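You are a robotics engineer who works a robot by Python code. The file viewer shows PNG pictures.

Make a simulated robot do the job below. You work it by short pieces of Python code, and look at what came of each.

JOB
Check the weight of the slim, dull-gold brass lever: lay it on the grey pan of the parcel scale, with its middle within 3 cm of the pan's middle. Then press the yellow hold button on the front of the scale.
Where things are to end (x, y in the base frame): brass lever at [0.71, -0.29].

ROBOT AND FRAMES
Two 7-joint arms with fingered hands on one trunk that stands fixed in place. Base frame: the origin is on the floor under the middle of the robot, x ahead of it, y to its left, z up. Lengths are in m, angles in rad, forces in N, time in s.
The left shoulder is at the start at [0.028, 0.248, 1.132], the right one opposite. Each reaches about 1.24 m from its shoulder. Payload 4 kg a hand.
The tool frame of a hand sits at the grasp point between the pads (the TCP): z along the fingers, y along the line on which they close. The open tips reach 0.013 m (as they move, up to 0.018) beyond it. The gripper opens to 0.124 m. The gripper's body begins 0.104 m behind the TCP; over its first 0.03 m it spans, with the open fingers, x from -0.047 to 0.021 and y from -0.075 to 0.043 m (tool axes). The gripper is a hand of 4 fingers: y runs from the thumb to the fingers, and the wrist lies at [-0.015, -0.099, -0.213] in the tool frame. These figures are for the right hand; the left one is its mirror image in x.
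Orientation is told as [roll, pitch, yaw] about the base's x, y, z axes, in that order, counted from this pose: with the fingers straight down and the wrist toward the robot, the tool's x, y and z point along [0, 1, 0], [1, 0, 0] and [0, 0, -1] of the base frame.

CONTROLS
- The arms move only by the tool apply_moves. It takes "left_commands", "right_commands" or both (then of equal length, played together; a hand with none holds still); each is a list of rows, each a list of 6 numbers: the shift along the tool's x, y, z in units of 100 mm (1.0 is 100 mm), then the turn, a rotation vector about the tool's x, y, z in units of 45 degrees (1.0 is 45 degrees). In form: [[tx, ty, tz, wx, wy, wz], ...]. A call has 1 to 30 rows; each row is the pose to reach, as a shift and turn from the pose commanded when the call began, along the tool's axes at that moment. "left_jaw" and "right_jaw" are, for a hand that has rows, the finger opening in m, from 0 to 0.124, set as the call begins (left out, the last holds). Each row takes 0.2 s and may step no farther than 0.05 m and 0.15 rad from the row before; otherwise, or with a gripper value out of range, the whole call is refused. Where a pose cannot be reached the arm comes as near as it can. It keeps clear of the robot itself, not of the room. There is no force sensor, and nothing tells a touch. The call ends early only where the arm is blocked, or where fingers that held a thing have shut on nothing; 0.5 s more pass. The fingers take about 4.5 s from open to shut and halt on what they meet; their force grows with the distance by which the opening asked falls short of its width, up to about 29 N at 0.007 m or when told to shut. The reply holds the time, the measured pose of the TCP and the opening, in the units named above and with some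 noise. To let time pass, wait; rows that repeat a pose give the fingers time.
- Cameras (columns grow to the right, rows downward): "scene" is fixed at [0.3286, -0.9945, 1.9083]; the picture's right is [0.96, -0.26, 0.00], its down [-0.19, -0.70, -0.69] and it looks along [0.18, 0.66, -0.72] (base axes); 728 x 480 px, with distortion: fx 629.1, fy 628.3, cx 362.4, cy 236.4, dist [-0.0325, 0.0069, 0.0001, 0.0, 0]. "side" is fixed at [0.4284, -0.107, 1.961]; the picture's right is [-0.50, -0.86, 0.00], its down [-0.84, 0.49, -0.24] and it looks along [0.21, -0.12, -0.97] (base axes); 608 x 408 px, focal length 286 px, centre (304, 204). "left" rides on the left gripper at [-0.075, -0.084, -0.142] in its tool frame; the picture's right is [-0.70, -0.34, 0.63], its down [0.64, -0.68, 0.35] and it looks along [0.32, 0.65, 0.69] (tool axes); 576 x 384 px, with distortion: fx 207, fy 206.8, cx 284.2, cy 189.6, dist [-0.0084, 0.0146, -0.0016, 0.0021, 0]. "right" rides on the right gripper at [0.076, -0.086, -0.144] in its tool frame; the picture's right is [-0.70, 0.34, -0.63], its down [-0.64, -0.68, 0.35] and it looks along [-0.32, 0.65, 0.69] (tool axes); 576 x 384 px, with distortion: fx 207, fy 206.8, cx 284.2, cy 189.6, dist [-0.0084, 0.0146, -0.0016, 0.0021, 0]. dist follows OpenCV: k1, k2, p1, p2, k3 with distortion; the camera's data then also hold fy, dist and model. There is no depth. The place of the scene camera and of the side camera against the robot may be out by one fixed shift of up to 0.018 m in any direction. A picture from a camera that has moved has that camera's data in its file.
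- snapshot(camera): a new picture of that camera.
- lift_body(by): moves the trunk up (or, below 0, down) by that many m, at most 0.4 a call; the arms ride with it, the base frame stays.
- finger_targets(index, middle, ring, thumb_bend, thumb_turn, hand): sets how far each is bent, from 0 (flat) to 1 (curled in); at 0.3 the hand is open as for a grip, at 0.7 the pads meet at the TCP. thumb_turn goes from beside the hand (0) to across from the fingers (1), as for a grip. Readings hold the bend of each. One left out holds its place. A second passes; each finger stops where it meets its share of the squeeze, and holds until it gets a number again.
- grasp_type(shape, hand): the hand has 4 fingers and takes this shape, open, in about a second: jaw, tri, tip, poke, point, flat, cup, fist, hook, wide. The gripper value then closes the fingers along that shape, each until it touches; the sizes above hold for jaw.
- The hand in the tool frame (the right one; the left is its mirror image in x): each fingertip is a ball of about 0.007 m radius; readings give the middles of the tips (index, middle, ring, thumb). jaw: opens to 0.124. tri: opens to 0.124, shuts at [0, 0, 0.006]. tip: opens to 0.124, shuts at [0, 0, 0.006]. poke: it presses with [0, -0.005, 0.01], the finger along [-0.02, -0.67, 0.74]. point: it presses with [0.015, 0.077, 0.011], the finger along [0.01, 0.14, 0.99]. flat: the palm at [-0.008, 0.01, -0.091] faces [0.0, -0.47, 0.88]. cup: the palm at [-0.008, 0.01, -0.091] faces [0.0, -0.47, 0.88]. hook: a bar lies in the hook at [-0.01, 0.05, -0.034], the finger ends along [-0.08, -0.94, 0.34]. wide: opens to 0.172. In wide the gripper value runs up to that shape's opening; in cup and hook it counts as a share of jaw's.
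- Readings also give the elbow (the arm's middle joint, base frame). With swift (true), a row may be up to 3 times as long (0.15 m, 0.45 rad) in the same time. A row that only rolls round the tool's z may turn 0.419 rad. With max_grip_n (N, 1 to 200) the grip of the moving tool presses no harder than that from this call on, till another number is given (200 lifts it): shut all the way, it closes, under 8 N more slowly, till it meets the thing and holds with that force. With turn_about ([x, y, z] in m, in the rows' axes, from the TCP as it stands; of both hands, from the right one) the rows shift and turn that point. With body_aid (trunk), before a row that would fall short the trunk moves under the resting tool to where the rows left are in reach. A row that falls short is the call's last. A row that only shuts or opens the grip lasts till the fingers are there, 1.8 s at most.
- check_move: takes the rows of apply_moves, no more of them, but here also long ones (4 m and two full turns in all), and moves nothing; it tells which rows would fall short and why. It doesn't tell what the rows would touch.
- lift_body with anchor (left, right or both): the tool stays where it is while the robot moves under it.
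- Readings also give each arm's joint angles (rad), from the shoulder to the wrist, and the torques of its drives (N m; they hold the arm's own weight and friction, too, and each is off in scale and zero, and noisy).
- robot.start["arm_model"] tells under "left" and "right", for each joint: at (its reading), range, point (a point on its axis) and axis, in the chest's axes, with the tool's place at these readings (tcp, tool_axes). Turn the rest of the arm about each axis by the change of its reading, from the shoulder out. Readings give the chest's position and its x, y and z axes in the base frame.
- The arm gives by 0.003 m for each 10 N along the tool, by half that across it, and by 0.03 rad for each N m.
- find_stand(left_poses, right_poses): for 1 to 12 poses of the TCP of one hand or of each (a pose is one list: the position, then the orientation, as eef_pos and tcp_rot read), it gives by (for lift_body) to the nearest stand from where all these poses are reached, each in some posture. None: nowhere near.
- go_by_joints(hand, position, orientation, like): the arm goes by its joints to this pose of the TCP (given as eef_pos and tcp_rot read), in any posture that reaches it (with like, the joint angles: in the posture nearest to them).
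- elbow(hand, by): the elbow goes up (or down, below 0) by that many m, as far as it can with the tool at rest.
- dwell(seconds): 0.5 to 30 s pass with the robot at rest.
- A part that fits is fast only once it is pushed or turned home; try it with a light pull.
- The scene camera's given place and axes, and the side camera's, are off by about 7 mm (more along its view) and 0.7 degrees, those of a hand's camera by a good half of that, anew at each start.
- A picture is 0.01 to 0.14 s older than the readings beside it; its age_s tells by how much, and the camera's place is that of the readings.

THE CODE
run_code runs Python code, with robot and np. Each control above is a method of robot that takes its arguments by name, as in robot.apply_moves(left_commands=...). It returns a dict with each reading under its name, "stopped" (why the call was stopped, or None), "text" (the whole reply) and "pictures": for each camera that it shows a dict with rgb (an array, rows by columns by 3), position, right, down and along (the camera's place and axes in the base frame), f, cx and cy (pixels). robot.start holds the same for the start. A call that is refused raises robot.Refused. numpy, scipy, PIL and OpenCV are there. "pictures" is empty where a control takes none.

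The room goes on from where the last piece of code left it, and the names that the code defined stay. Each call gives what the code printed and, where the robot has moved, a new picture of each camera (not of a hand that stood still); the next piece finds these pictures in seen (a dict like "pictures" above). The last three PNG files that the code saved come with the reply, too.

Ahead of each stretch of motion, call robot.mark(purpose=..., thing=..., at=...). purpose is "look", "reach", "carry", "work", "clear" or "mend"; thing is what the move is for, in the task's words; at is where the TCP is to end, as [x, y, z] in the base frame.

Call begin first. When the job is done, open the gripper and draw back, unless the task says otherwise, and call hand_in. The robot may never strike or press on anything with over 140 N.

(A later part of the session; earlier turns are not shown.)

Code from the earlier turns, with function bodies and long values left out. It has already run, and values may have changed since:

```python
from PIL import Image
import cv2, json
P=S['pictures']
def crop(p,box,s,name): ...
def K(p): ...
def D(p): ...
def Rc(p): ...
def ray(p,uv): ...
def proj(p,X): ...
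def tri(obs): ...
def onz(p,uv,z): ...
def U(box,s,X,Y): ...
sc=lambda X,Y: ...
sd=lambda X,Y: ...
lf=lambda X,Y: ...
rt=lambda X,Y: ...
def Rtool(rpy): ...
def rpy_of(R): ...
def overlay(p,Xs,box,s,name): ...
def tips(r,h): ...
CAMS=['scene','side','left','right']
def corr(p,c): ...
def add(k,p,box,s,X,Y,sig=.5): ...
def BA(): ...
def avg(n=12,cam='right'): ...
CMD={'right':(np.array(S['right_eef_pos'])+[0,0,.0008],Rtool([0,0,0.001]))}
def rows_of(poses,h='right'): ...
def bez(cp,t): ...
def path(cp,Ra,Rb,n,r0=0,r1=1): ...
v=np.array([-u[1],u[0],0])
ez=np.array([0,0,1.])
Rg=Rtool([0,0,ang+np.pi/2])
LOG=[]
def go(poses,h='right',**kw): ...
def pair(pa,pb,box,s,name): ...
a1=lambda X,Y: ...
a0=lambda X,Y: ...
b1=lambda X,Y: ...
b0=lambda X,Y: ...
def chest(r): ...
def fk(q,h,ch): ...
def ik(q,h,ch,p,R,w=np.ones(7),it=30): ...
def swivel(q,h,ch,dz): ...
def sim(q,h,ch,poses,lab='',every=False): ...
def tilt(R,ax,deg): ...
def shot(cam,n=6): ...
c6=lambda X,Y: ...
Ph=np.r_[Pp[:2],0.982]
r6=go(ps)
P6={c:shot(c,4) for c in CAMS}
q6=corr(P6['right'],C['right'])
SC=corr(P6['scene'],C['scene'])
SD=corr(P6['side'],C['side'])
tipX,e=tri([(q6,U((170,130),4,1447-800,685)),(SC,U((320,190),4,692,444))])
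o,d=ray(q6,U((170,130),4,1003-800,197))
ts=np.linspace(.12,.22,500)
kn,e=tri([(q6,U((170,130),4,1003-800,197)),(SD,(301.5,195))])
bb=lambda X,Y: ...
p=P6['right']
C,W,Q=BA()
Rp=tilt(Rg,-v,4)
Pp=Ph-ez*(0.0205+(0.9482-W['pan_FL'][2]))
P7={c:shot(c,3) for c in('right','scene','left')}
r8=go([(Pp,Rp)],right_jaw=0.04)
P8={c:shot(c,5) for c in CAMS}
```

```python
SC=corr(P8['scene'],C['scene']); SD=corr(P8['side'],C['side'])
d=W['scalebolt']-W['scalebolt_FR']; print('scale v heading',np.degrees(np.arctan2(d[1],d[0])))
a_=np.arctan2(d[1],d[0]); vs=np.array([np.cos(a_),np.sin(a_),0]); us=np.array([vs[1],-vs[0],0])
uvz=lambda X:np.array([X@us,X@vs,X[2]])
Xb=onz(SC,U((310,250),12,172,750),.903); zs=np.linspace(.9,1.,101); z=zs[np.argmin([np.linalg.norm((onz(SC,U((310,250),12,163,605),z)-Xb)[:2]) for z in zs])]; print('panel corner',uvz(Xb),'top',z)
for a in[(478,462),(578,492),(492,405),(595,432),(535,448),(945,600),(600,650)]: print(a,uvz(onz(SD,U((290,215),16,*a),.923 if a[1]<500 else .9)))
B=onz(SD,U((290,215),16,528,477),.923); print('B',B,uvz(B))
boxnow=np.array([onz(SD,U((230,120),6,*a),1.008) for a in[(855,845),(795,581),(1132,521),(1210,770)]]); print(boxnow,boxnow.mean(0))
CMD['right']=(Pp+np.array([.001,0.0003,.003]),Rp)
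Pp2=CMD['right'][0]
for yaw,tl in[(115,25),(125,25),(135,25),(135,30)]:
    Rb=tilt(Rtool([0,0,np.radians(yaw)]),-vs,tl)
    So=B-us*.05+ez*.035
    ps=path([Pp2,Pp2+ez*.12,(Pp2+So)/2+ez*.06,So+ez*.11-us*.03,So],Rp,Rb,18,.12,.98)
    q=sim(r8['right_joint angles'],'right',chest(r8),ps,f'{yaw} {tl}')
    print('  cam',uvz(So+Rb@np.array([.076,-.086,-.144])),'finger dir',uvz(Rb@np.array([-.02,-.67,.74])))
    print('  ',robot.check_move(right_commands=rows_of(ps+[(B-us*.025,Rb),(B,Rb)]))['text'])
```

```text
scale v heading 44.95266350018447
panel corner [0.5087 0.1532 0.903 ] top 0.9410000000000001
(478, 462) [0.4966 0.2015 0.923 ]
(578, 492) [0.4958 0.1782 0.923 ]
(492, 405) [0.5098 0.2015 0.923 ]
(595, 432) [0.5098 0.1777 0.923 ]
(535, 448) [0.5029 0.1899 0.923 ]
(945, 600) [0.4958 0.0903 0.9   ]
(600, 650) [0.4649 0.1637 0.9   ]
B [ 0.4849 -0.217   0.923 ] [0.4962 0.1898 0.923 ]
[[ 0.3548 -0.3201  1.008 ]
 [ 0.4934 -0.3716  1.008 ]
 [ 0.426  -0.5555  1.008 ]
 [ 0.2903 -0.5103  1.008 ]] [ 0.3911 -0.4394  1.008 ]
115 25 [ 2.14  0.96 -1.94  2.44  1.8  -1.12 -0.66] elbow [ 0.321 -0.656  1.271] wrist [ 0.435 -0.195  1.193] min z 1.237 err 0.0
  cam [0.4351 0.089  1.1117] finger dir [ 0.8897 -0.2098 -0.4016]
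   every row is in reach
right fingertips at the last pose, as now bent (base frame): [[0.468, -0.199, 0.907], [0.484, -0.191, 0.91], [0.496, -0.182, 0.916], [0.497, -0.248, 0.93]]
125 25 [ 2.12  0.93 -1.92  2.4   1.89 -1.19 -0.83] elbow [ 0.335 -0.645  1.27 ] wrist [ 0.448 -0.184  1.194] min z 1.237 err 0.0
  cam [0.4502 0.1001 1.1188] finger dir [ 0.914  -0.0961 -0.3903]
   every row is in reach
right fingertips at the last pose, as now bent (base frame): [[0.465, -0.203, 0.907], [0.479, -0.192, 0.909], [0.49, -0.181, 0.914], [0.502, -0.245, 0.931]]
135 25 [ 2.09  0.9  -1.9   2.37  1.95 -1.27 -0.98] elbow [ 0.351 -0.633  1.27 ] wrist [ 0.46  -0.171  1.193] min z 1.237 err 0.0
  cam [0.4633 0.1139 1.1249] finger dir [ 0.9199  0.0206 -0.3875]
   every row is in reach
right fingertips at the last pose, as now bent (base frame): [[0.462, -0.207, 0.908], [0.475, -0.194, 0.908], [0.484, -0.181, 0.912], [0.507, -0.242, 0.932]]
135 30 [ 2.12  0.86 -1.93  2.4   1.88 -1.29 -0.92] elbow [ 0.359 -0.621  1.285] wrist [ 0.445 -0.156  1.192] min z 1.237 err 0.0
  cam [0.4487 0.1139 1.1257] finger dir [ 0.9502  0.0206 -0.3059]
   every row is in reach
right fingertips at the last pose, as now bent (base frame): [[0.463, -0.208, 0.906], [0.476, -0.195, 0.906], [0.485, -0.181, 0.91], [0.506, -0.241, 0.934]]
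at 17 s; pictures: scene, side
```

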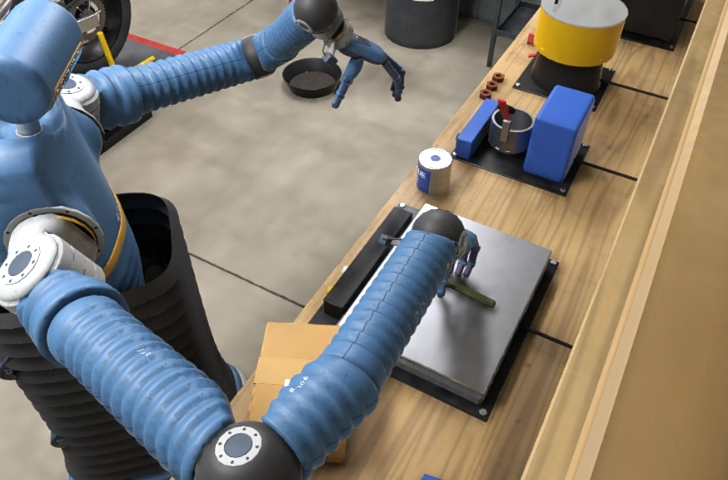

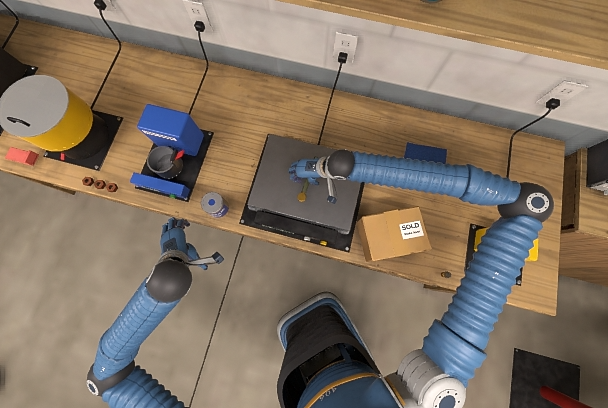

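```python
Rb=tilt(Rtool([0,0,np.radians(120)]),-vs,25)
So=B-us*.05+ez*.035
ps=path([Pp2,Pp2+ez*.12,(Pp2+So)/2+ez*.06,So+ez*.11-us*.03,So],Rp,Rb,18,.12,.98)
ft=np.array(r8['right_fingertips'])
for p,R in ps:
    Tt=p+ft@R.T; print(uvz(p).round(3),'low',(Tt[:,2].min()-.007).round(3),'thumb u',(Tt[3]@us).round(3))
robot.mark(purpose='reach',thing='yellow hold button',at=[float(x) for x in So])
r9=go(ps)
r10=robot.grasp_type(shape='poke',hand='right'); print('\n'.join(l for l in r10['text'].split('\n') if not l.startswith('left')))
P10={c:shot(c,5) for c in CAMS}
crop(P10['right'],(150,130,400,384),4,'a.png'); crop(P10['scene'],(260,190,420,340),6,'b.png')
```

```text
[0.703 0.3   0.974] low 0.96 thumb u 0.703
[0.702 0.3   0.986] low 0.972 thumb u 0.701
[0.697 0.298 1.001] low 0.987 thumb u 0.697
[0.687 0.294 1.017] low 1.003 thumb u 0.688
[0.67  0.287 1.029] low 1.016 thumb u 0.674
[0.648 0.278 1.037] low 1.022 thumb u 0.656
[0.623 0.268 1.041] low 1.025 thumb u 0.635
[0.597 0.257 1.042] low 1.026 thumb u 0.612
[0.57  0.246 1.042] low 1.024 thumb u 0.588
[0.543 0.235 1.04 ] low 1.021 thumb u 0.565
[0.517 0.225 1.036] low 1.017 thumb u 0.541
[0.492 0.215 1.031] low 1.01 thumb u 0.519
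[0.471 0.206 1.022] low 1.001 thumb u 0.5
[0.454 0.198 1.01 ] low 0.988 thumb u 0.484
[0.445 0.193 0.994] low 0.971 thumb u 0.476
[0.443 0.191 0.978] low 0.955 thumb u 0.475
[0.444 0.19  0.966] low 0.943 thumb u 0.477
[0.446 0.19  0.958] low 0.935 thumb u 0.479
clock: 21.5
left_eef_pos: [0.661, 0.1253, 1.1184]
left_tcp_rot: [-0.001, 0.003, 0.001]
left_opening: 0.1236
left_shape: jaw
left_bend: [0.3, 0.3, 0.3, 0.3, 0.98]
left_fingertips: [[-0.0082, 0.0691, 0.0061], [0.009, 0.0689, 0.0039], [0.0263, 0.0701, 0.0001], [0.0001, -0.0694, 0.0012]]
left_joint angles: [1.395, 0.581, -0.794, 2.065, 0.956, -2.004, 1.045]
left_joint torques: [40.73, 2.88, 12.35, 1.1, -0.9, 0.71, 0.09]
left_elbow: [0.4691, 0.5111, 1.0424]
right_eef_pos: [0.4495, -0.1805, 0.9588]
right_tcp_rot: [-0.124, 0.416, 2.071]
right_opening: 0.0399
right_shape: jaw
right_bend: [0.57, 0.57, 0.57, 0.57, 1.0]
right_fingertips: [[0.0078, 0.0269, 0.0047], [-0.0093, 0.0269, 0.0051], [-0.0257, 0.0278, -0.0001], [0.0005, -0.0283, 0.0075]]
right_joint angles: [2.131, 0.951, -1.918, 2.431, 1.85, -1.157, -0.738]
right_joint torques: [27.86, -8.72, 14.16, -0.95, 0.56, 0.08, -0.13]
right_elbow: [0.3256, -0.6517, 1.2721]
right joints allow a turn about the tool's z of: [0.349, -2.793]
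trunk travel left (down, up): [-0.291, 0.186]
chest position: [-0.0067, -0.0012, 1.1336]
chest axes: [[0.9961, 0.0001, -0.0885], [0.0, 1.0, 0.0009], [0.0885, -0.0009, 0.9961]]
cmd [ 0.4496 -0.1816  0.958 ] [-0.1197  0.4206  2.0688] stopped None
clock: 23.1
right_eef_pos: [0.4495, -0.181, 0.959]
right_tcp_rot: [-0.122, 0.416, 2.071]
right_opening: 0.0
right_shape: poke
right_bend: [0.67, 0.9, 0.92, 0.4, 0.98]
right_fingertips: [[-0.0003, 0.0072, 0.0081], [-0.0079, -0.008, -0.0508], [-0.0241, -0.0104, -0.0596], [0.0099, 0.0101, -0.0452]]
right_joint angles: [2.131, 0.953, -1.918, 2.431, 1.852, -1.157, -0.74]
right_joint torques: [29.15, -8.45, 14.75, -0.6, 0.63, 0.09, -0.28]
right_elbow: [0.3274, -0.6481, 1.2751]
trunk travel left (down, up): [-0.291, 0.186]
chest position: [-0.0066, -0.0012, 1.1334]
chest axes: [[0.9961, 0.0001, -0.0887], [0.0, 1.0, 0.0008], [0.0887, -0.0008, 0.9961]]
at 23 s; pictures: scene, right, side, a.png, b.png
```

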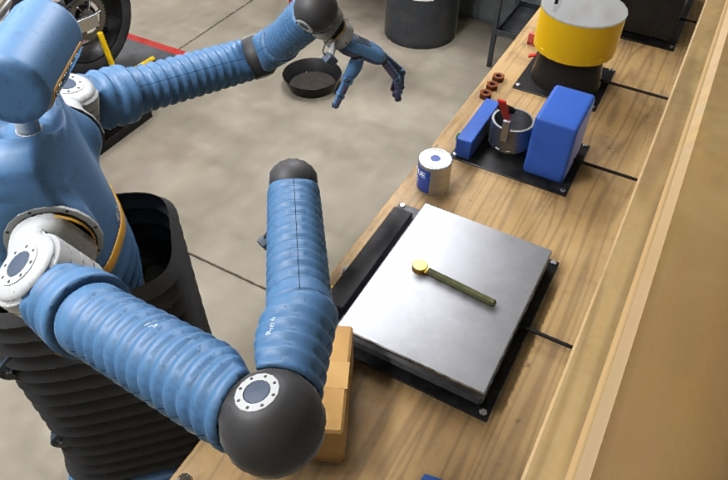

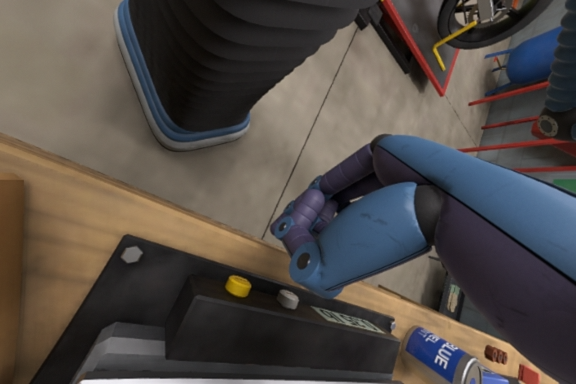

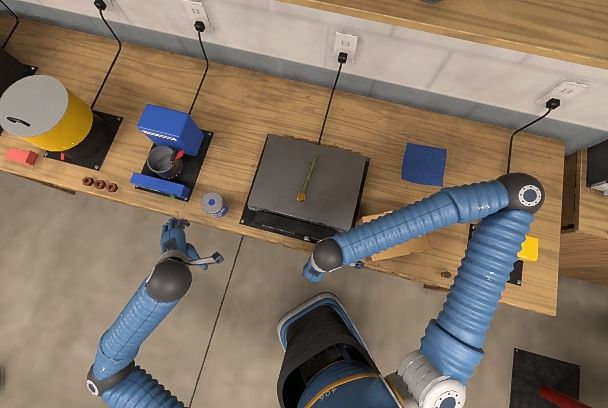

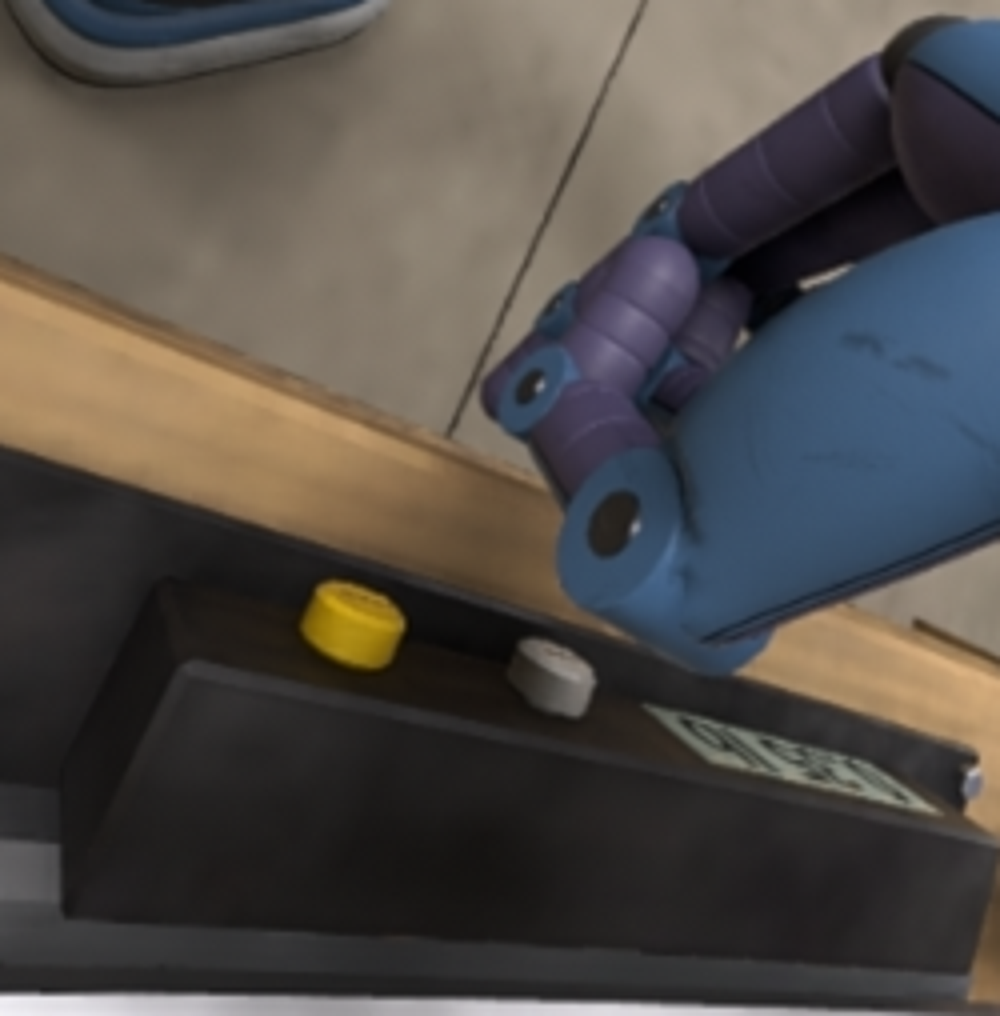

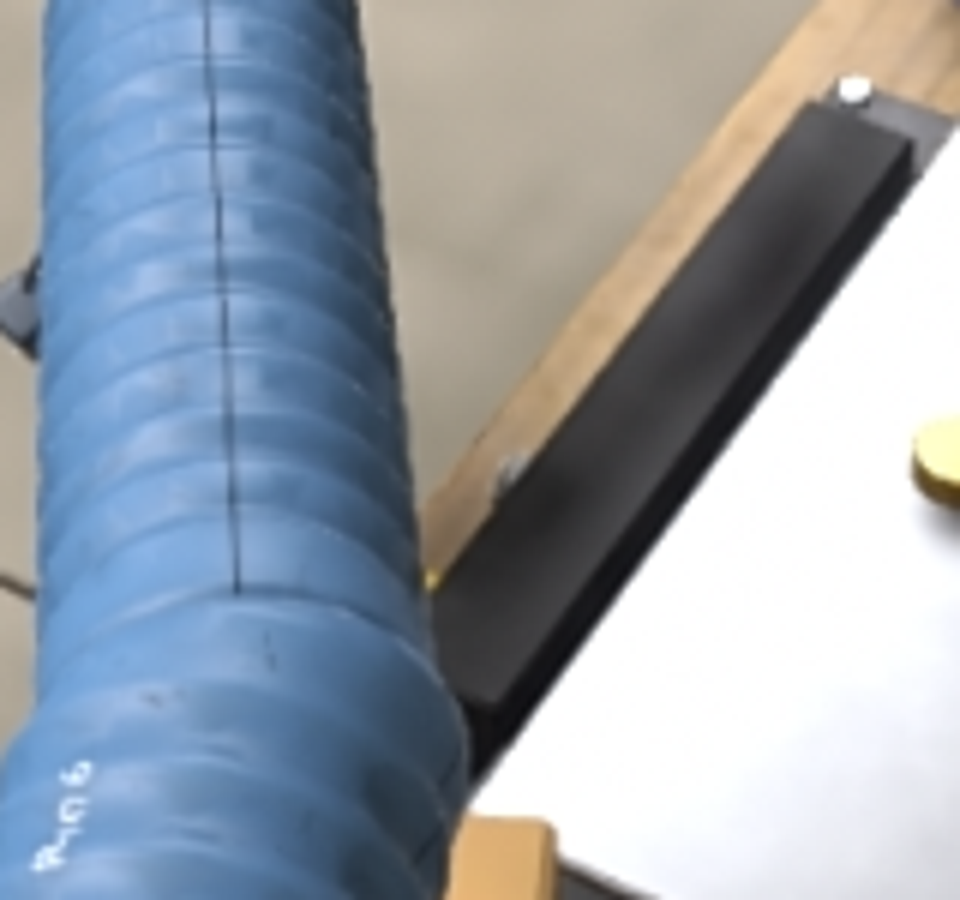

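```python
p=P10['right']
crop(p,(110,225,310,335),7,'a.png'); crop(P10['scene'],(330,190,570,410),5,'b.png')
def rectify(p,u0,vr,zr,s=4000):
    q=corr(p,C[p['name']]); vv=np.arange(vr[1],vr[0],-1/s); zz=np.arange(zr[1],zr[0],-1/s)
    V,Z=np.meshgrid(vv,zz); X=u0*us+V[...,None]*vs+Z[...,None]*ez
    m=proj(q,X.reshape(-1,3)).reshape(*V.shape,2).astype(np.float32)
    return cv2.remap(p['rgb'],m[...,0],m[...,1],cv2.INTER_CUBIC)
Image.fromarray(np.vstack([rectify(P['right'],.508,(.14,.47),(.895,.95)),rectify(p,.508,(.14,.47),(.895,.95)),rectify(p,.496,(.14,.47),(.895,.95))])).save('c.png')
```

```text
at 23 s; pictures: a.png, b.png, c.png
```

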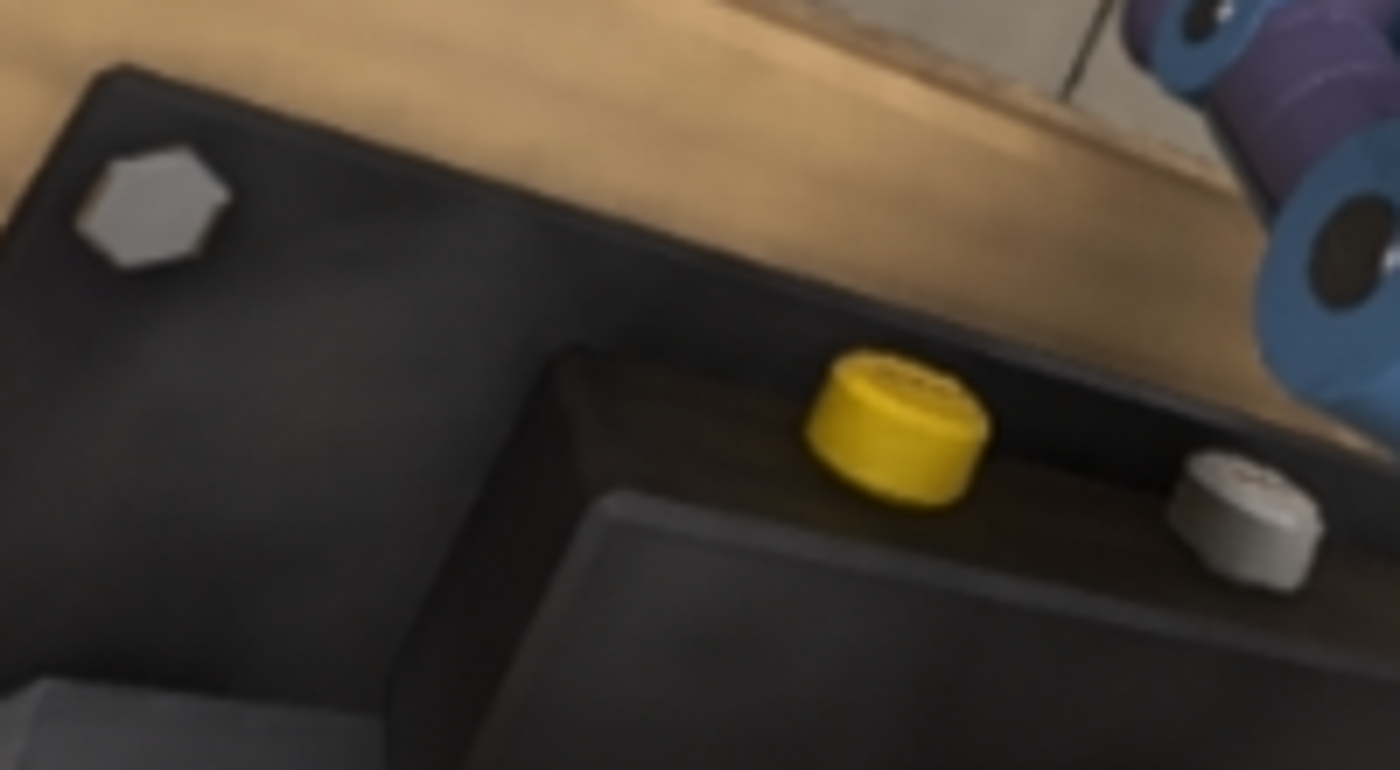

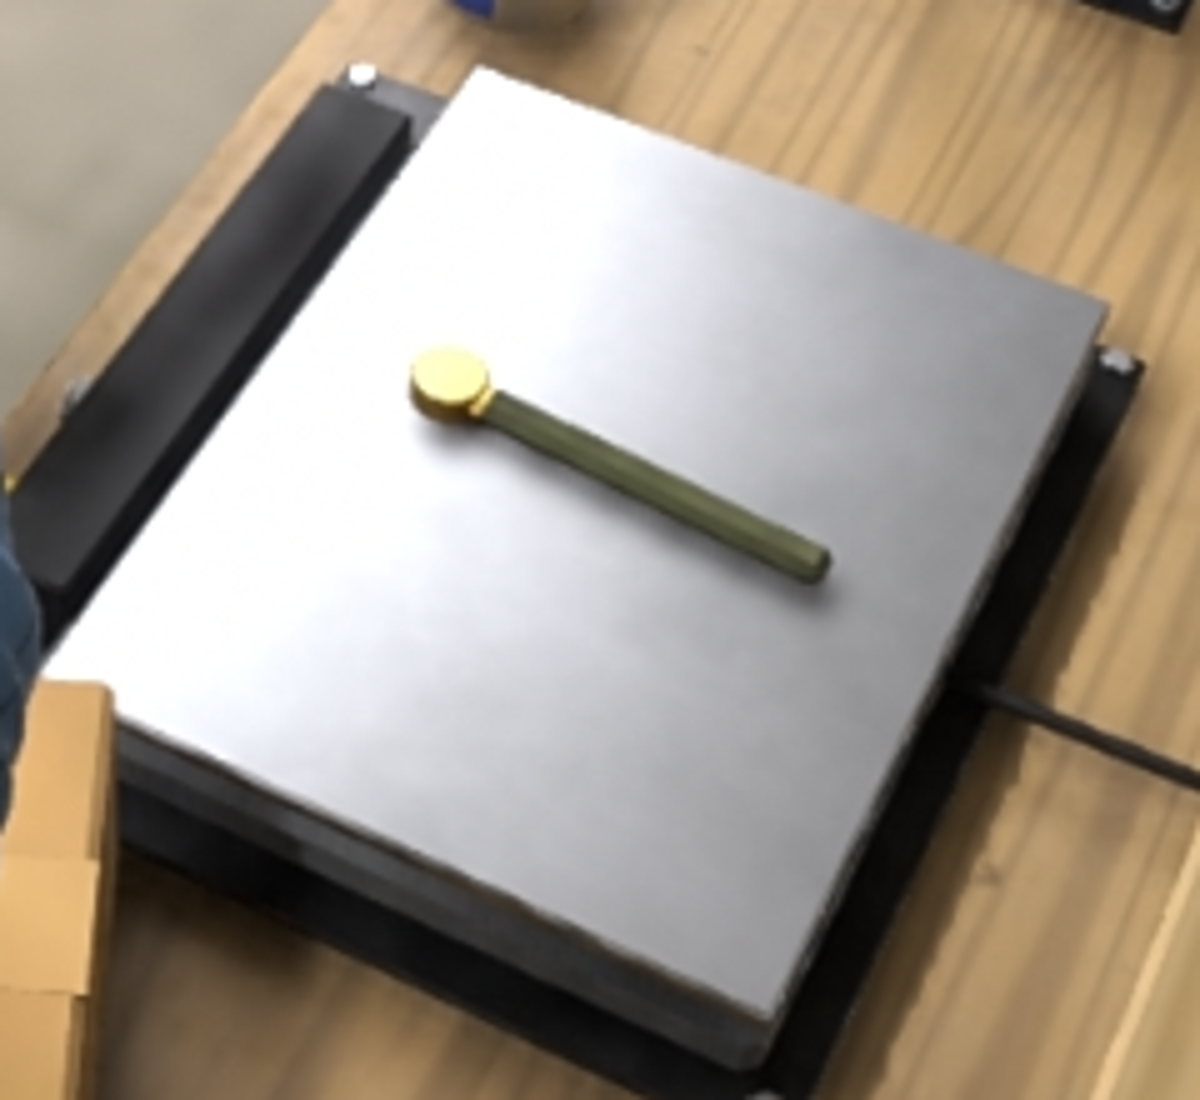

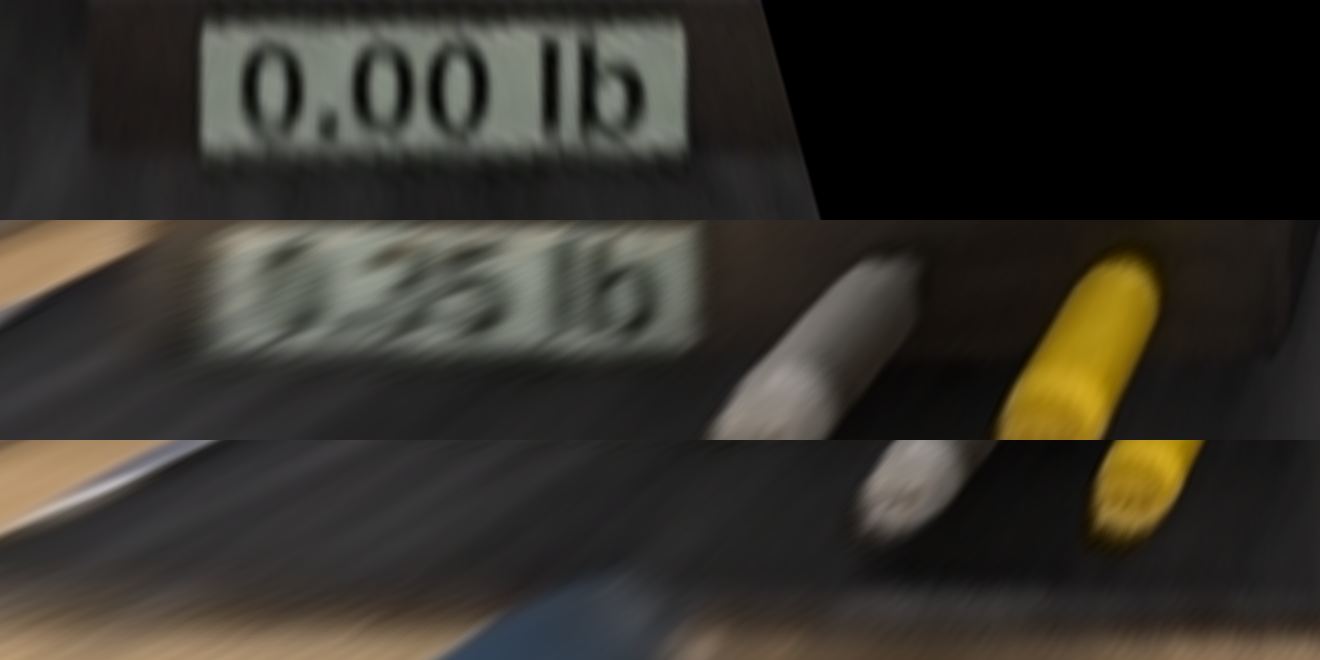

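```python
p=P10['right']
add('scalebolt_FR',p,(110,225),7,156,208,.6); add('plate_FR',p,(110,225),7,113,62,1); add('plate_FR',P8['side'],(290,215),16,945,602,.6)
add('panel_bot',p,(110,225),7,560,343,1); add('panel_bot',P8['scene'],(310,250),12,170,750,.7)
add('panel_top',p,(110,225),7,605,492,1.2); add('panel_top',P8['scene'],(310,250),12,165,607,.7); add('panel_top',P8['side'],(290,215),16,728,470,1)
add('scalebolt',p,(150,130),4,973,783,1)
import io,contextlib
with contextlib.redirect_stdout(io.StringIO()) as f: C,W,Q=BA()
print('\n'.join(l for l in f.getvalue().split('\n') if l.startswith(('cost','right','pan','scale','plate'))))
q10=Q[id(p)]
for k in('panel_bot','panel_top','plate_FR','scalebolt_FR','scalebolt','plate_FL'): print(k,uvz(W[k]))
for z in(.918,.922,.926): print('face',uvz(onz(q10,U((110,225),7,912,388),z)),'base',uvz(onz(q10,U((110,225),7,884,466),z)))
SC=corr(P10['scene'],C['scene']); SD=corr(P10['side'],C['side'])
e1,e2=[onz(SC,U((330,190),5,*a),.957) for a in[(412,367),(829,571)]]
pm=(onz(SC,U((330,190),5,478,66),.949)+onz(SC,U((330,190),5,775,1018),.949))/2
print('lever ends',e1,e2,'mid',(e1+e2)/2,'pan mid',pm)
print(proj(q10,tips(r10,'right')[0]),U((150,130),4,510,395))
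Rt=Rtool(r10['right_tcp_rot']); t0=tips(r10,'right')
for X in list(t0)+[np.array(r10['right_eef_pos'])+Rt@np.array(a) for a in[(0.005,-.055,-.045),(0.005,-.02,-.025)]]: print(uvz(X-t0[0]))
```

```text
cost 27.67690442362442 n 158
right [-0.0055  0.0027  0.0078  0.0074  0.0043  0.002 ]
pan_BL           [ 0.9528 -0.2516  0.9423] [0.0023 0.0019 0.0032] [0.1, 0.2]
pan_BR           [ 0.6834 -0.5248  0.9501] [0.0028 0.0026 0.0053] [0.1, 0.7]
pan_FL           [ 0.7468 -0.0544  0.9494] [0.0009 0.0007 0.0013] [0.2, 0.2, 0.3, 0.2, 0.6]
pan_FR           [ 0.4796 -0.3203  0.9516] [0.0017 0.003  0.0049] [0.0, 0.2]
panel_bot        [ 0.4678 -0.2538  0.908 ] [0.0017 0.0012 0.0034] [0.1, 0.1]
panel_top        [ 0.4685 -0.2539  0.9462] [0.0017 0.0011 0.003 ] [0.3, 0.2, 1.3]
plate_BR         [ 0.6823 -0.5528  0.9025] [0.0026 0.0022 0.0046] [0.1, 0.2]
plate_FL         [0.7102 0.0095 0.9051] [0.0024 0.0008 0.0059] [0.1, 0.0, 0.0]
plate_FR         [ 0.4155 -0.2853  0.9004] [0.0025 0.0028 0.0152] [0.0, 0.1]
scalebolt        [ 0.7105 -0.006   0.9103] [0.001  0.0007 0.0018] [0.2, 0.2, 0.1, 0.3, 0.6]
scalebolt_BR     [ 0.6811 -0.5379  0.9124] [0.0028 0.0026 0.0056] [0.0, 0.1]
scalebolt_FR     [ 0.4308 -0.2851  0.9109] [0.0012 0.001  0.0029] [0.1, 0.1, 0.0]
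panel_bot [0.5101 0.1518 0.908 ]
panel_top [0.5107 0.1522 0.9462]
plate_FR [0.4954 0.0925 0.9004]
scalebolt_FR [0.5061 0.1034 0.9109]
scalebolt [0.5062 0.4985 0.9103]
plate_FL [0.4951 0.5093 0.9051]
face [0.5008 0.1956 0.918 ] base [0.5115 0.1966 0.918 ]
face [0.4997 0.1935 0.922 ] base [0.5101 0.1945 0.922 ]
face [0.4985 0.1913 0.926 ] base [0.5087 0.1923 0.926 ]
lever ends [ 0.6587 -0.2193  0.957 ] [ 0.7768 -0.3588  0.957 ] mid [ 0.7178 -0.2891  0.957 ] pan mid [ 0.7157 -0.2886  0.949 ]
[[277.2874 229.4649]] (277.125, 228.375)
[0. 0. 0.]
[-0.0096  0.0032  0.0605]
[-0.0074  0.0182  0.0712]
[-0.0272 -0.0093  0.0461]
[ 0.0311 -0.0213  0.0728]
[ 0.0088 -0.0122  0.0405]
at 23 s; pictures: none, as the robot has not moved
```

```python
UV=lambda a,b,c: us*a+vs*b+ez*c
CMD['right']=(np.array([0.4495,-0.1808,0.9589]),Rb)
off=Rb@np.array([-0.0003,0.0072,0.0081])
A1=UV(.484,.1912,.9255)-off; A2=UV(.5005,.1912,.9255)-off
p0=CMD['right'][0]
ps=path([p0,A1-us*.022+ez*.004,A1-us*.012,A1],Rb,Rb,6)+[(A1+(A2-A1)*s,Rb) for s in(.3,.58,.82,1)]
robot.mark(purpose='work',thing='yellow hold button',at=[float(x) for x in A2])
def go(poses,h='right',**kw):
    r=robot.apply_moves(**{h+'_commands':rows_of(poses,h)},**kw); CMD[h]=poses[-1]; LOG.append(r)
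    print('\n'.join(l for l in r['text'].split('\n') if not l.startswith('left'))); print('cmd',poses[-1][0],rpy_of(poses[-1][1]),'stopped',r['stopped']); return r
r11=go(ps)
print('tip',uvz(tips(r11,'right')[0]))
P11={c:shot(c,4) for c in CAMS}
crop(P11['right'],(200,170,440,330),6,'a.png'); pair(P10['left'],P11['left'],(470,140,576,210),7,'b.png')
```

```text
clock: 25.6
right_eef_pos: [0.4857, -0.2209, 0.9372]
right_tcp_rot: [-0.119, 0.414, 2.074]
right_opening: 0.0
right_shape: poke
right_bend: [0.7, 0.93, 0.95, 0.4, 1.0]
right_fingertips: [[-0.0008, 0.0046, 0.0055], [-0.0071, -0.0069, -0.0558], [-0.0245, -0.0094, -0.0666], [0.0073, 0.0046, -0.047]]
right_joint angles: [2.094, 1.025, -1.957, 2.361, 1.829, -1.178, -0.881]
right_joint torques: [29.55, -6.75, 16.23, -5.0, -1.66, -0.56, -0.63]
right_elbow: [0.3041, -0.6734, 1.2455]
right joints allow a turn about the tool's z of: [0.698, -2.793]
trunk travel left (down, up): [-0.291, 0.186]
chest position: [-0.0088, -0.0016, 1.1336]
chest axes: [[0.9961, 0.0001, -0.0878], [0.0, 1.0, 0.0005], [0.0878, -0.0005, 0.9961]]
cmd [ 0.4894 -0.2226  0.9357] [-0.1197  0.4206  2.0688] stopped None
tip [0.4979 0.1896 0.9304]
at 26 s; pictures: scene, right, side, a.png, b.png
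```

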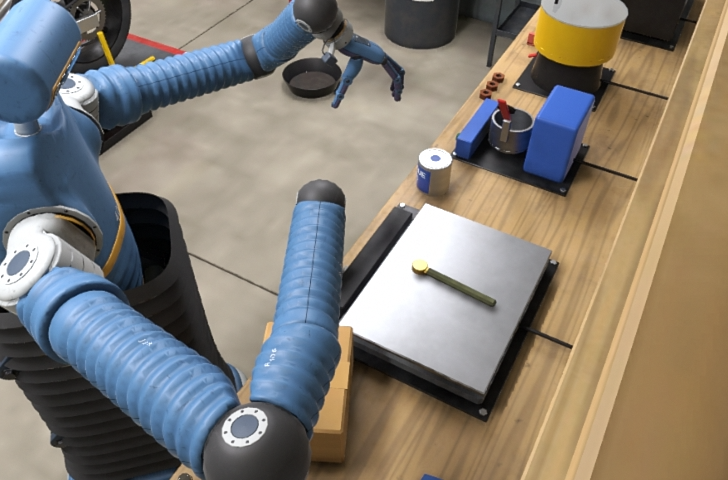

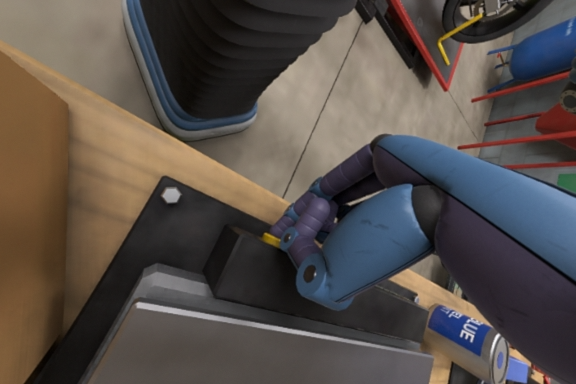

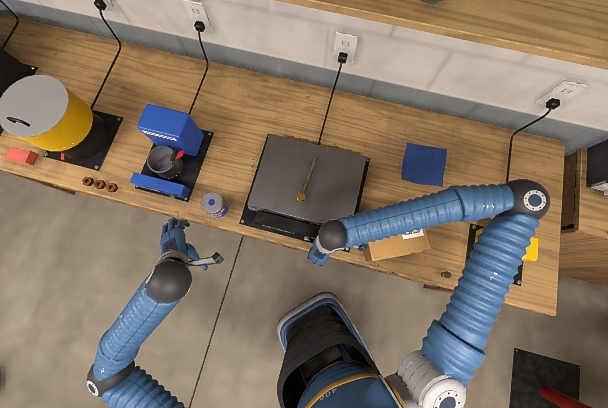

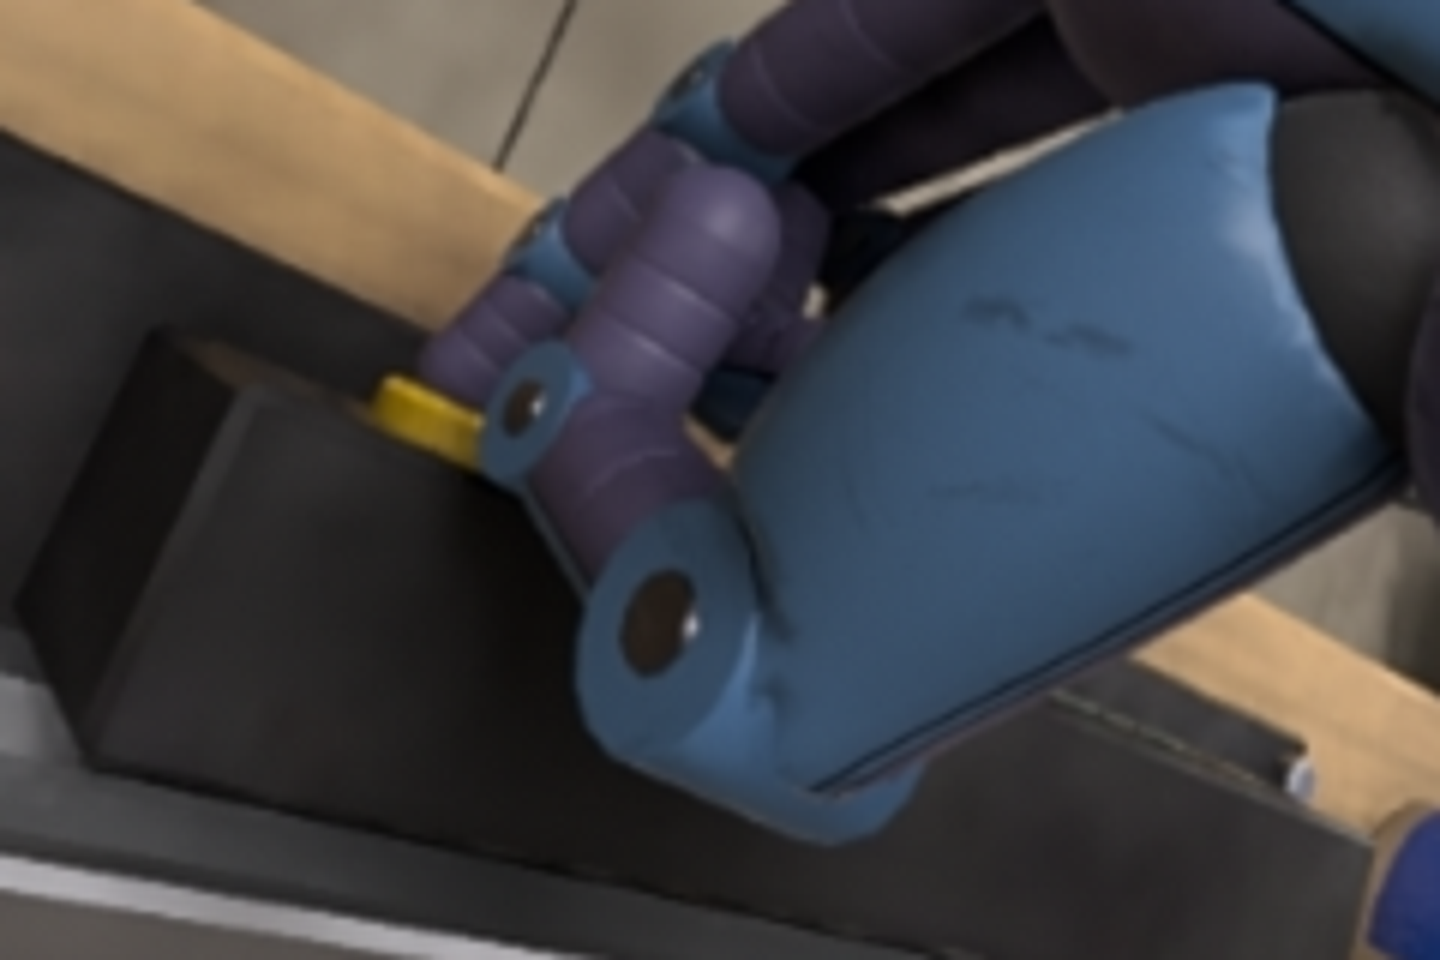

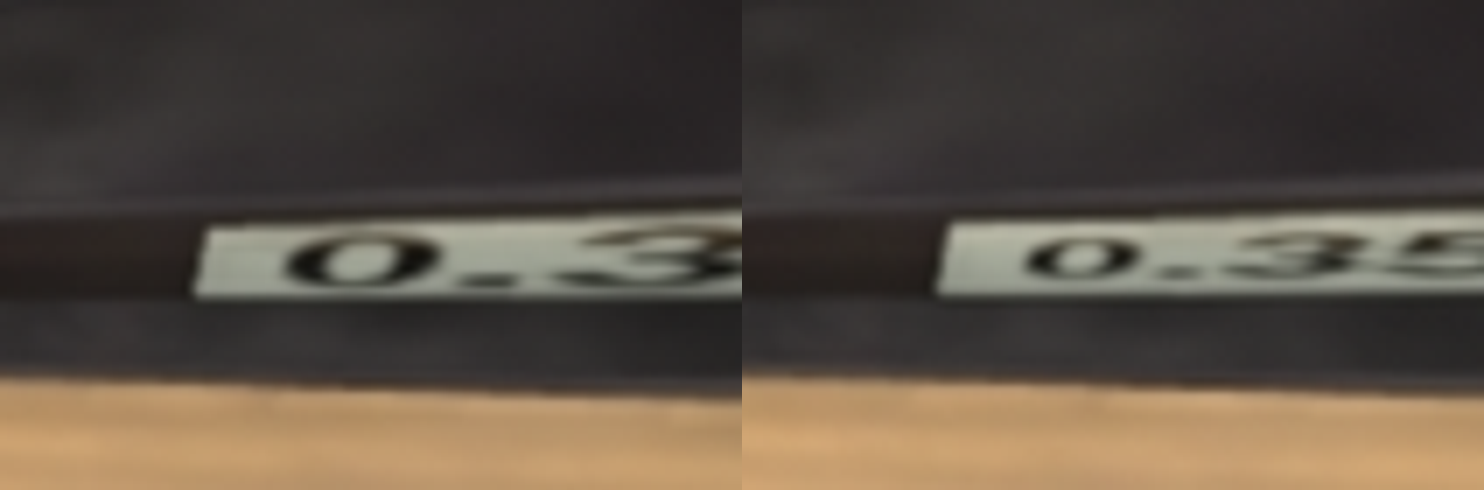

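```python
SC=corr(P['scene'],C['scene']); SD=corr(P['side'],C['side'])
old=np.array([onz(SC,a0(*a),1.0115) for a in[(267,405),(381,449),(297,610),(177,559)]]+[onz(SC,a0(53,551),1.008),onz(SC,a0(400,700),1.006),onz(SD,b0(275,480),1.008)])[:,:2]
new=np.array([onz(SC,a1(*a),1.0115) for a in[(1061,316),(1186,324),(1165,484),(1035,477)]]+[onz(SC,a1(906,505),1.008),onz(SC,a1(1290,530),1.006),onz(SD,U((230,120),6,855,845),1.008)])[:,:2]
def rig(A,B_):
    a=A-A.mean(0);b=B_-B_.mean(0); th=np.arctan2((a[:,0]*b[:,1]-a[:,1]*b[:,0]).sum(),(a*b).sum()); R=r2d(th); return th,lambda X:(X-A.mean(0))@R.T+B_.mean(0)
r2d=lambda t:np.array([[np.cos(t),-np.sin(t)],[np.sin(t),np.cos(t)]])
th,back=rig(new,old); print(np.degrees(th),np.abs(back(new)-old).max())
bn=np.array([onz(SD,U((230,120),6,*a),1.008) for a in[(855,845),(795,581),(1132,521),(1210,770)]])[:,:2]; bo=back(bn)
print('now',bn,bn.mean(0),'orig',bo,bo.mean(0),'shift',np.linalg.norm(bo.mean(0)-bn.mean(0)))
from scipy.optimize import minimize_scalar
def push(cp,end,sup):
    X=np.vstack([sup,bn.mean(0)])-cp; tot=0; dv=(end-cp)/40
    for i in range(40):
        w=minimize_scalar(lambda w:np.linalg.norm(dv+w*np.c_[-X[:-1,1],X[:-1,0]],axis=1).sum(),bounds=(-.1,.1),method='bounded').x
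        X=X@r2d(w).T; tot+=w
    return round(np.degrees(tot-th),1),(X[-1]+end-bo.mean(0)).round(3)
g=np.linspace(.05,.95,10); uni=np.array([bn[0]+a*(bn[1]-bn[0])+b*(bn[3]-bn[0]) for a in g for b in g])
for s in(.5,.6,.7,.8):
    cp=bn[0]+s*(bn[1]-bn[0]); print(s,cp,back(cp),push(cp,back(cp),bn),push(cp,back(cp),uni))
```

```text
-19.423683604911478 0.0015452018463553152
now [[ 0.3565 -0.3188]
 [ 0.4946 -0.3701]
 [ 0.4275 -0.5532]
 [ 0.2923 -0.5082]] [ 0.3927 -0.4376] orig [[ 0.3778 -0.3592]
 [ 0.491  -0.4535]
 [ 0.3668 -0.6038]
 [ 0.2543 -0.5164]] [ 0.3725 -0.4832] shift 0.04995042250378133
0.5 [ 0.4256 -0.3445] [ 0.4344 -0.4063] (np.float64(10.2), array([ 0.015, -0.01 ])) (np.float64(4.9), array([ 0.007, -0.005]))
0.6 [ 0.4394 -0.3496] [ 0.4458 -0.4158] (np.float64(8.1), array([ 0.01, -0.01])) (np.float64(1.2), array([ 0.001, -0.002]))
0.7 [ 0.4532 -0.3547] [ 0.4571 -0.4252] (np.float64(6.1), array([ 0.007, -0.009])) (np.float64(-2.2), array([-0.002,  0.003]))
0.8 [ 0.467  -0.3598] [ 0.4684 -0.4346] (np.float64(4.3), array([ 0.004, -0.007])) (np.float64(-5.2), array([-0.004,  0.009]))
at 26 s; pictures: none, as the robot has not moved
```

```python
tp=np.array([-0.0005,0.005,0.006])
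p0=CMD['right'][0]; Rk=UV(.468,.188,.965)-Rb@tp
robot.mark(purpose='clear',thing='yellow hold button',at=[float(x) for x in Rk])
r12=go(path([p0,p0-us*.03,Rk-ez*.025-us*.004,Rk],Rb,Rb,5))
P12={c:shot(c,5) for c in('right','left')}
pair(P10['left'],P12['left'],(470,140,576,210),7,'a.png')
Image.fromarray(np.vstack([rectify(P10['right'],.5095,(.14,.47),(.895,.95)),rectify(P12['right'],.5095,(.14,.47),(.885,.96))])).save('b.png')
cp=bn[0]+.75*(bn[1]-bn[0]); ce=back(cp)
hd=np.radians(-95); ax=np.array([np.sin(hd),-np.cos(hd),0])
Rm=tilt(Rtool([0,0,np.radians(85)]),ax,28); print('z',Rm[:,2],'finger',Rm@np.array([-.02,-.67,.74]))
M1=np.r_[cp+[0.002,.022],.979]-Rm@tp; M2=np.r_[ce+.007*np.array([.63,.77]),.979]-Rm@tp
psm=path([Rk,Rk+ez*.03+us*.01,M1+np.array([0,.07,.012]),M1],Rb,Rm,9)+[(M1+(M2-M1)*s,Rm) for s in(.11,.22,.34,.46,.58,.7,.81,.9,.96,1)]
for p,R in psm: print(uvz(p+R@tp).round(3),'thumb z',(p+R@np.array([.005,-.02,-.025]))[2].round(3),'cam',(p+R@np.array([.076,-.086,-.144])).round(3))
sim(r12['right_joint angles'],'right',chest(r12),psm)
print(robot.check_move(right_commands=rows_of(psm))['text'])
```

```text
clock: 27.1
right_eef_pos: [0.4623, -0.2019, 0.972]
right_tcp_rot: [-0.121, 0.418, 2.07]
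right_opening: 0.0
right_shape: poke
right_bend: [0.71, 0.93, 0.95, 0.4, 1.0]
right_fingertips: [[0.0011, -0.0003, 0.0055], [-0.0071, -0.0069, -0.0558], [-0.0245, -0.0094, -0.0666], [0.0073, 0.0046, -0.047]]
right_joint angles: [2.155, 0.998, -1.915, 2.403, 1.892, -1.197, -0.812]
right_joint torques: [27.16, -10.34, 15.49, -1.26, 0.6, 0.09, -0.19]
right_elbow: [0.3057, -0.6667, 1.271]
right joints allow a turn about the tool's z of: [0.524, -2.793]
trunk travel left (down, up): [-0.291, 0.186]
chest position: [-0.007, -0.0009, 1.1336]
chest axes: [[0.996, 0.0002, -0.0898], [-0.0001, 1.0, 0.0011], [0.0898, -0.001, 0.996]]
cmd [ 0.4637 -0.2008  0.9724] [-0.1197  0.4206  2.0688] stopped None
z [-0.0409 -0.4677 -0.8829] finger [-0.0619 -0.9372 -0.3388]
[0.471 0.187 0.972] thumb z 1.01 cam [ 0.394 -0.266  1.138]
[0.479 0.18  0.981] thumb z 1.019 cam [ 0.393 -0.27   1.148]
[0.492 0.168 0.986] thumb z 1.024 cam [ 0.39  -0.28   1.154]
[0.506 0.152 0.988] thumb z 1.026 cam [ 0.387 -0.292  1.158]
[0.521 0.135 0.987] thumb z 1.026 cam [ 0.385 -0.305  1.159]
[0.536 0.119 0.985] thumb z 1.024 cam [ 0.384 -0.317  1.158]
[0.549 0.106 0.982] thumb z 1.021 cam [ 0.384 -0.327  1.156]
[0.558 0.096 0.98 ] thumb z 1.019 cam [ 0.384 -0.334  1.155]
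[0.564 0.09  0.979] thumb z 1.018 cam [ 0.385 -0.338  1.154]
[0.571 0.084 0.979] thumb z 1.018 cam [ 0.386 -0.348  1.154]
[0.578 0.077 0.979] thumb z 1.018 cam [ 0.386 -0.358  1.154]
[0.586 0.07  0.979] thumb z 1.018 cam [ 0.387 -0.369  1.154]
[0.594 0.063 0.979] thumb z 1.018 cam [ 0.387 -0.38   1.154]
[0.602 0.056 0.979] thumb z 1.018 cam [ 0.388 -0.39   1.154]
[0.61  0.049 0.979] thumb z 1.018 cam [ 0.389 -0.401  1.154]
[0.618 0.042 0.979] thumb z 1.018 cam [ 0.389 -0.411  1.154]
[0.624 0.037 0.979] thumb z 1.018 cam [ 0.39  -0.419  1.154]
[0.628 0.033 0.979] thumb z 1.018 cam [ 0.39  -0.424  1.154]
[0.63  0.031 0.979] thumb z 1.018 cam [ 0.39  -0.428  1.154]
 [ 2.27  1.38 -2.03  2.26  1.84 -1.49 -0.63] elbow [ 0.142 -0.754  1.193] wrist [ 0.482 -0.415  1.221] min z 1.188 err 0.0
every row is in reach
right fingertips at the last pose, as now bent (base frame): [[0.465, -0.429, 0.981], [0.476, -0.408, 1.039], [0.492, -0.407, 1.05], [0.461, -0.4, 1.025]]
at 27 s; pictures: scene, right, side, a.png, b.png
```

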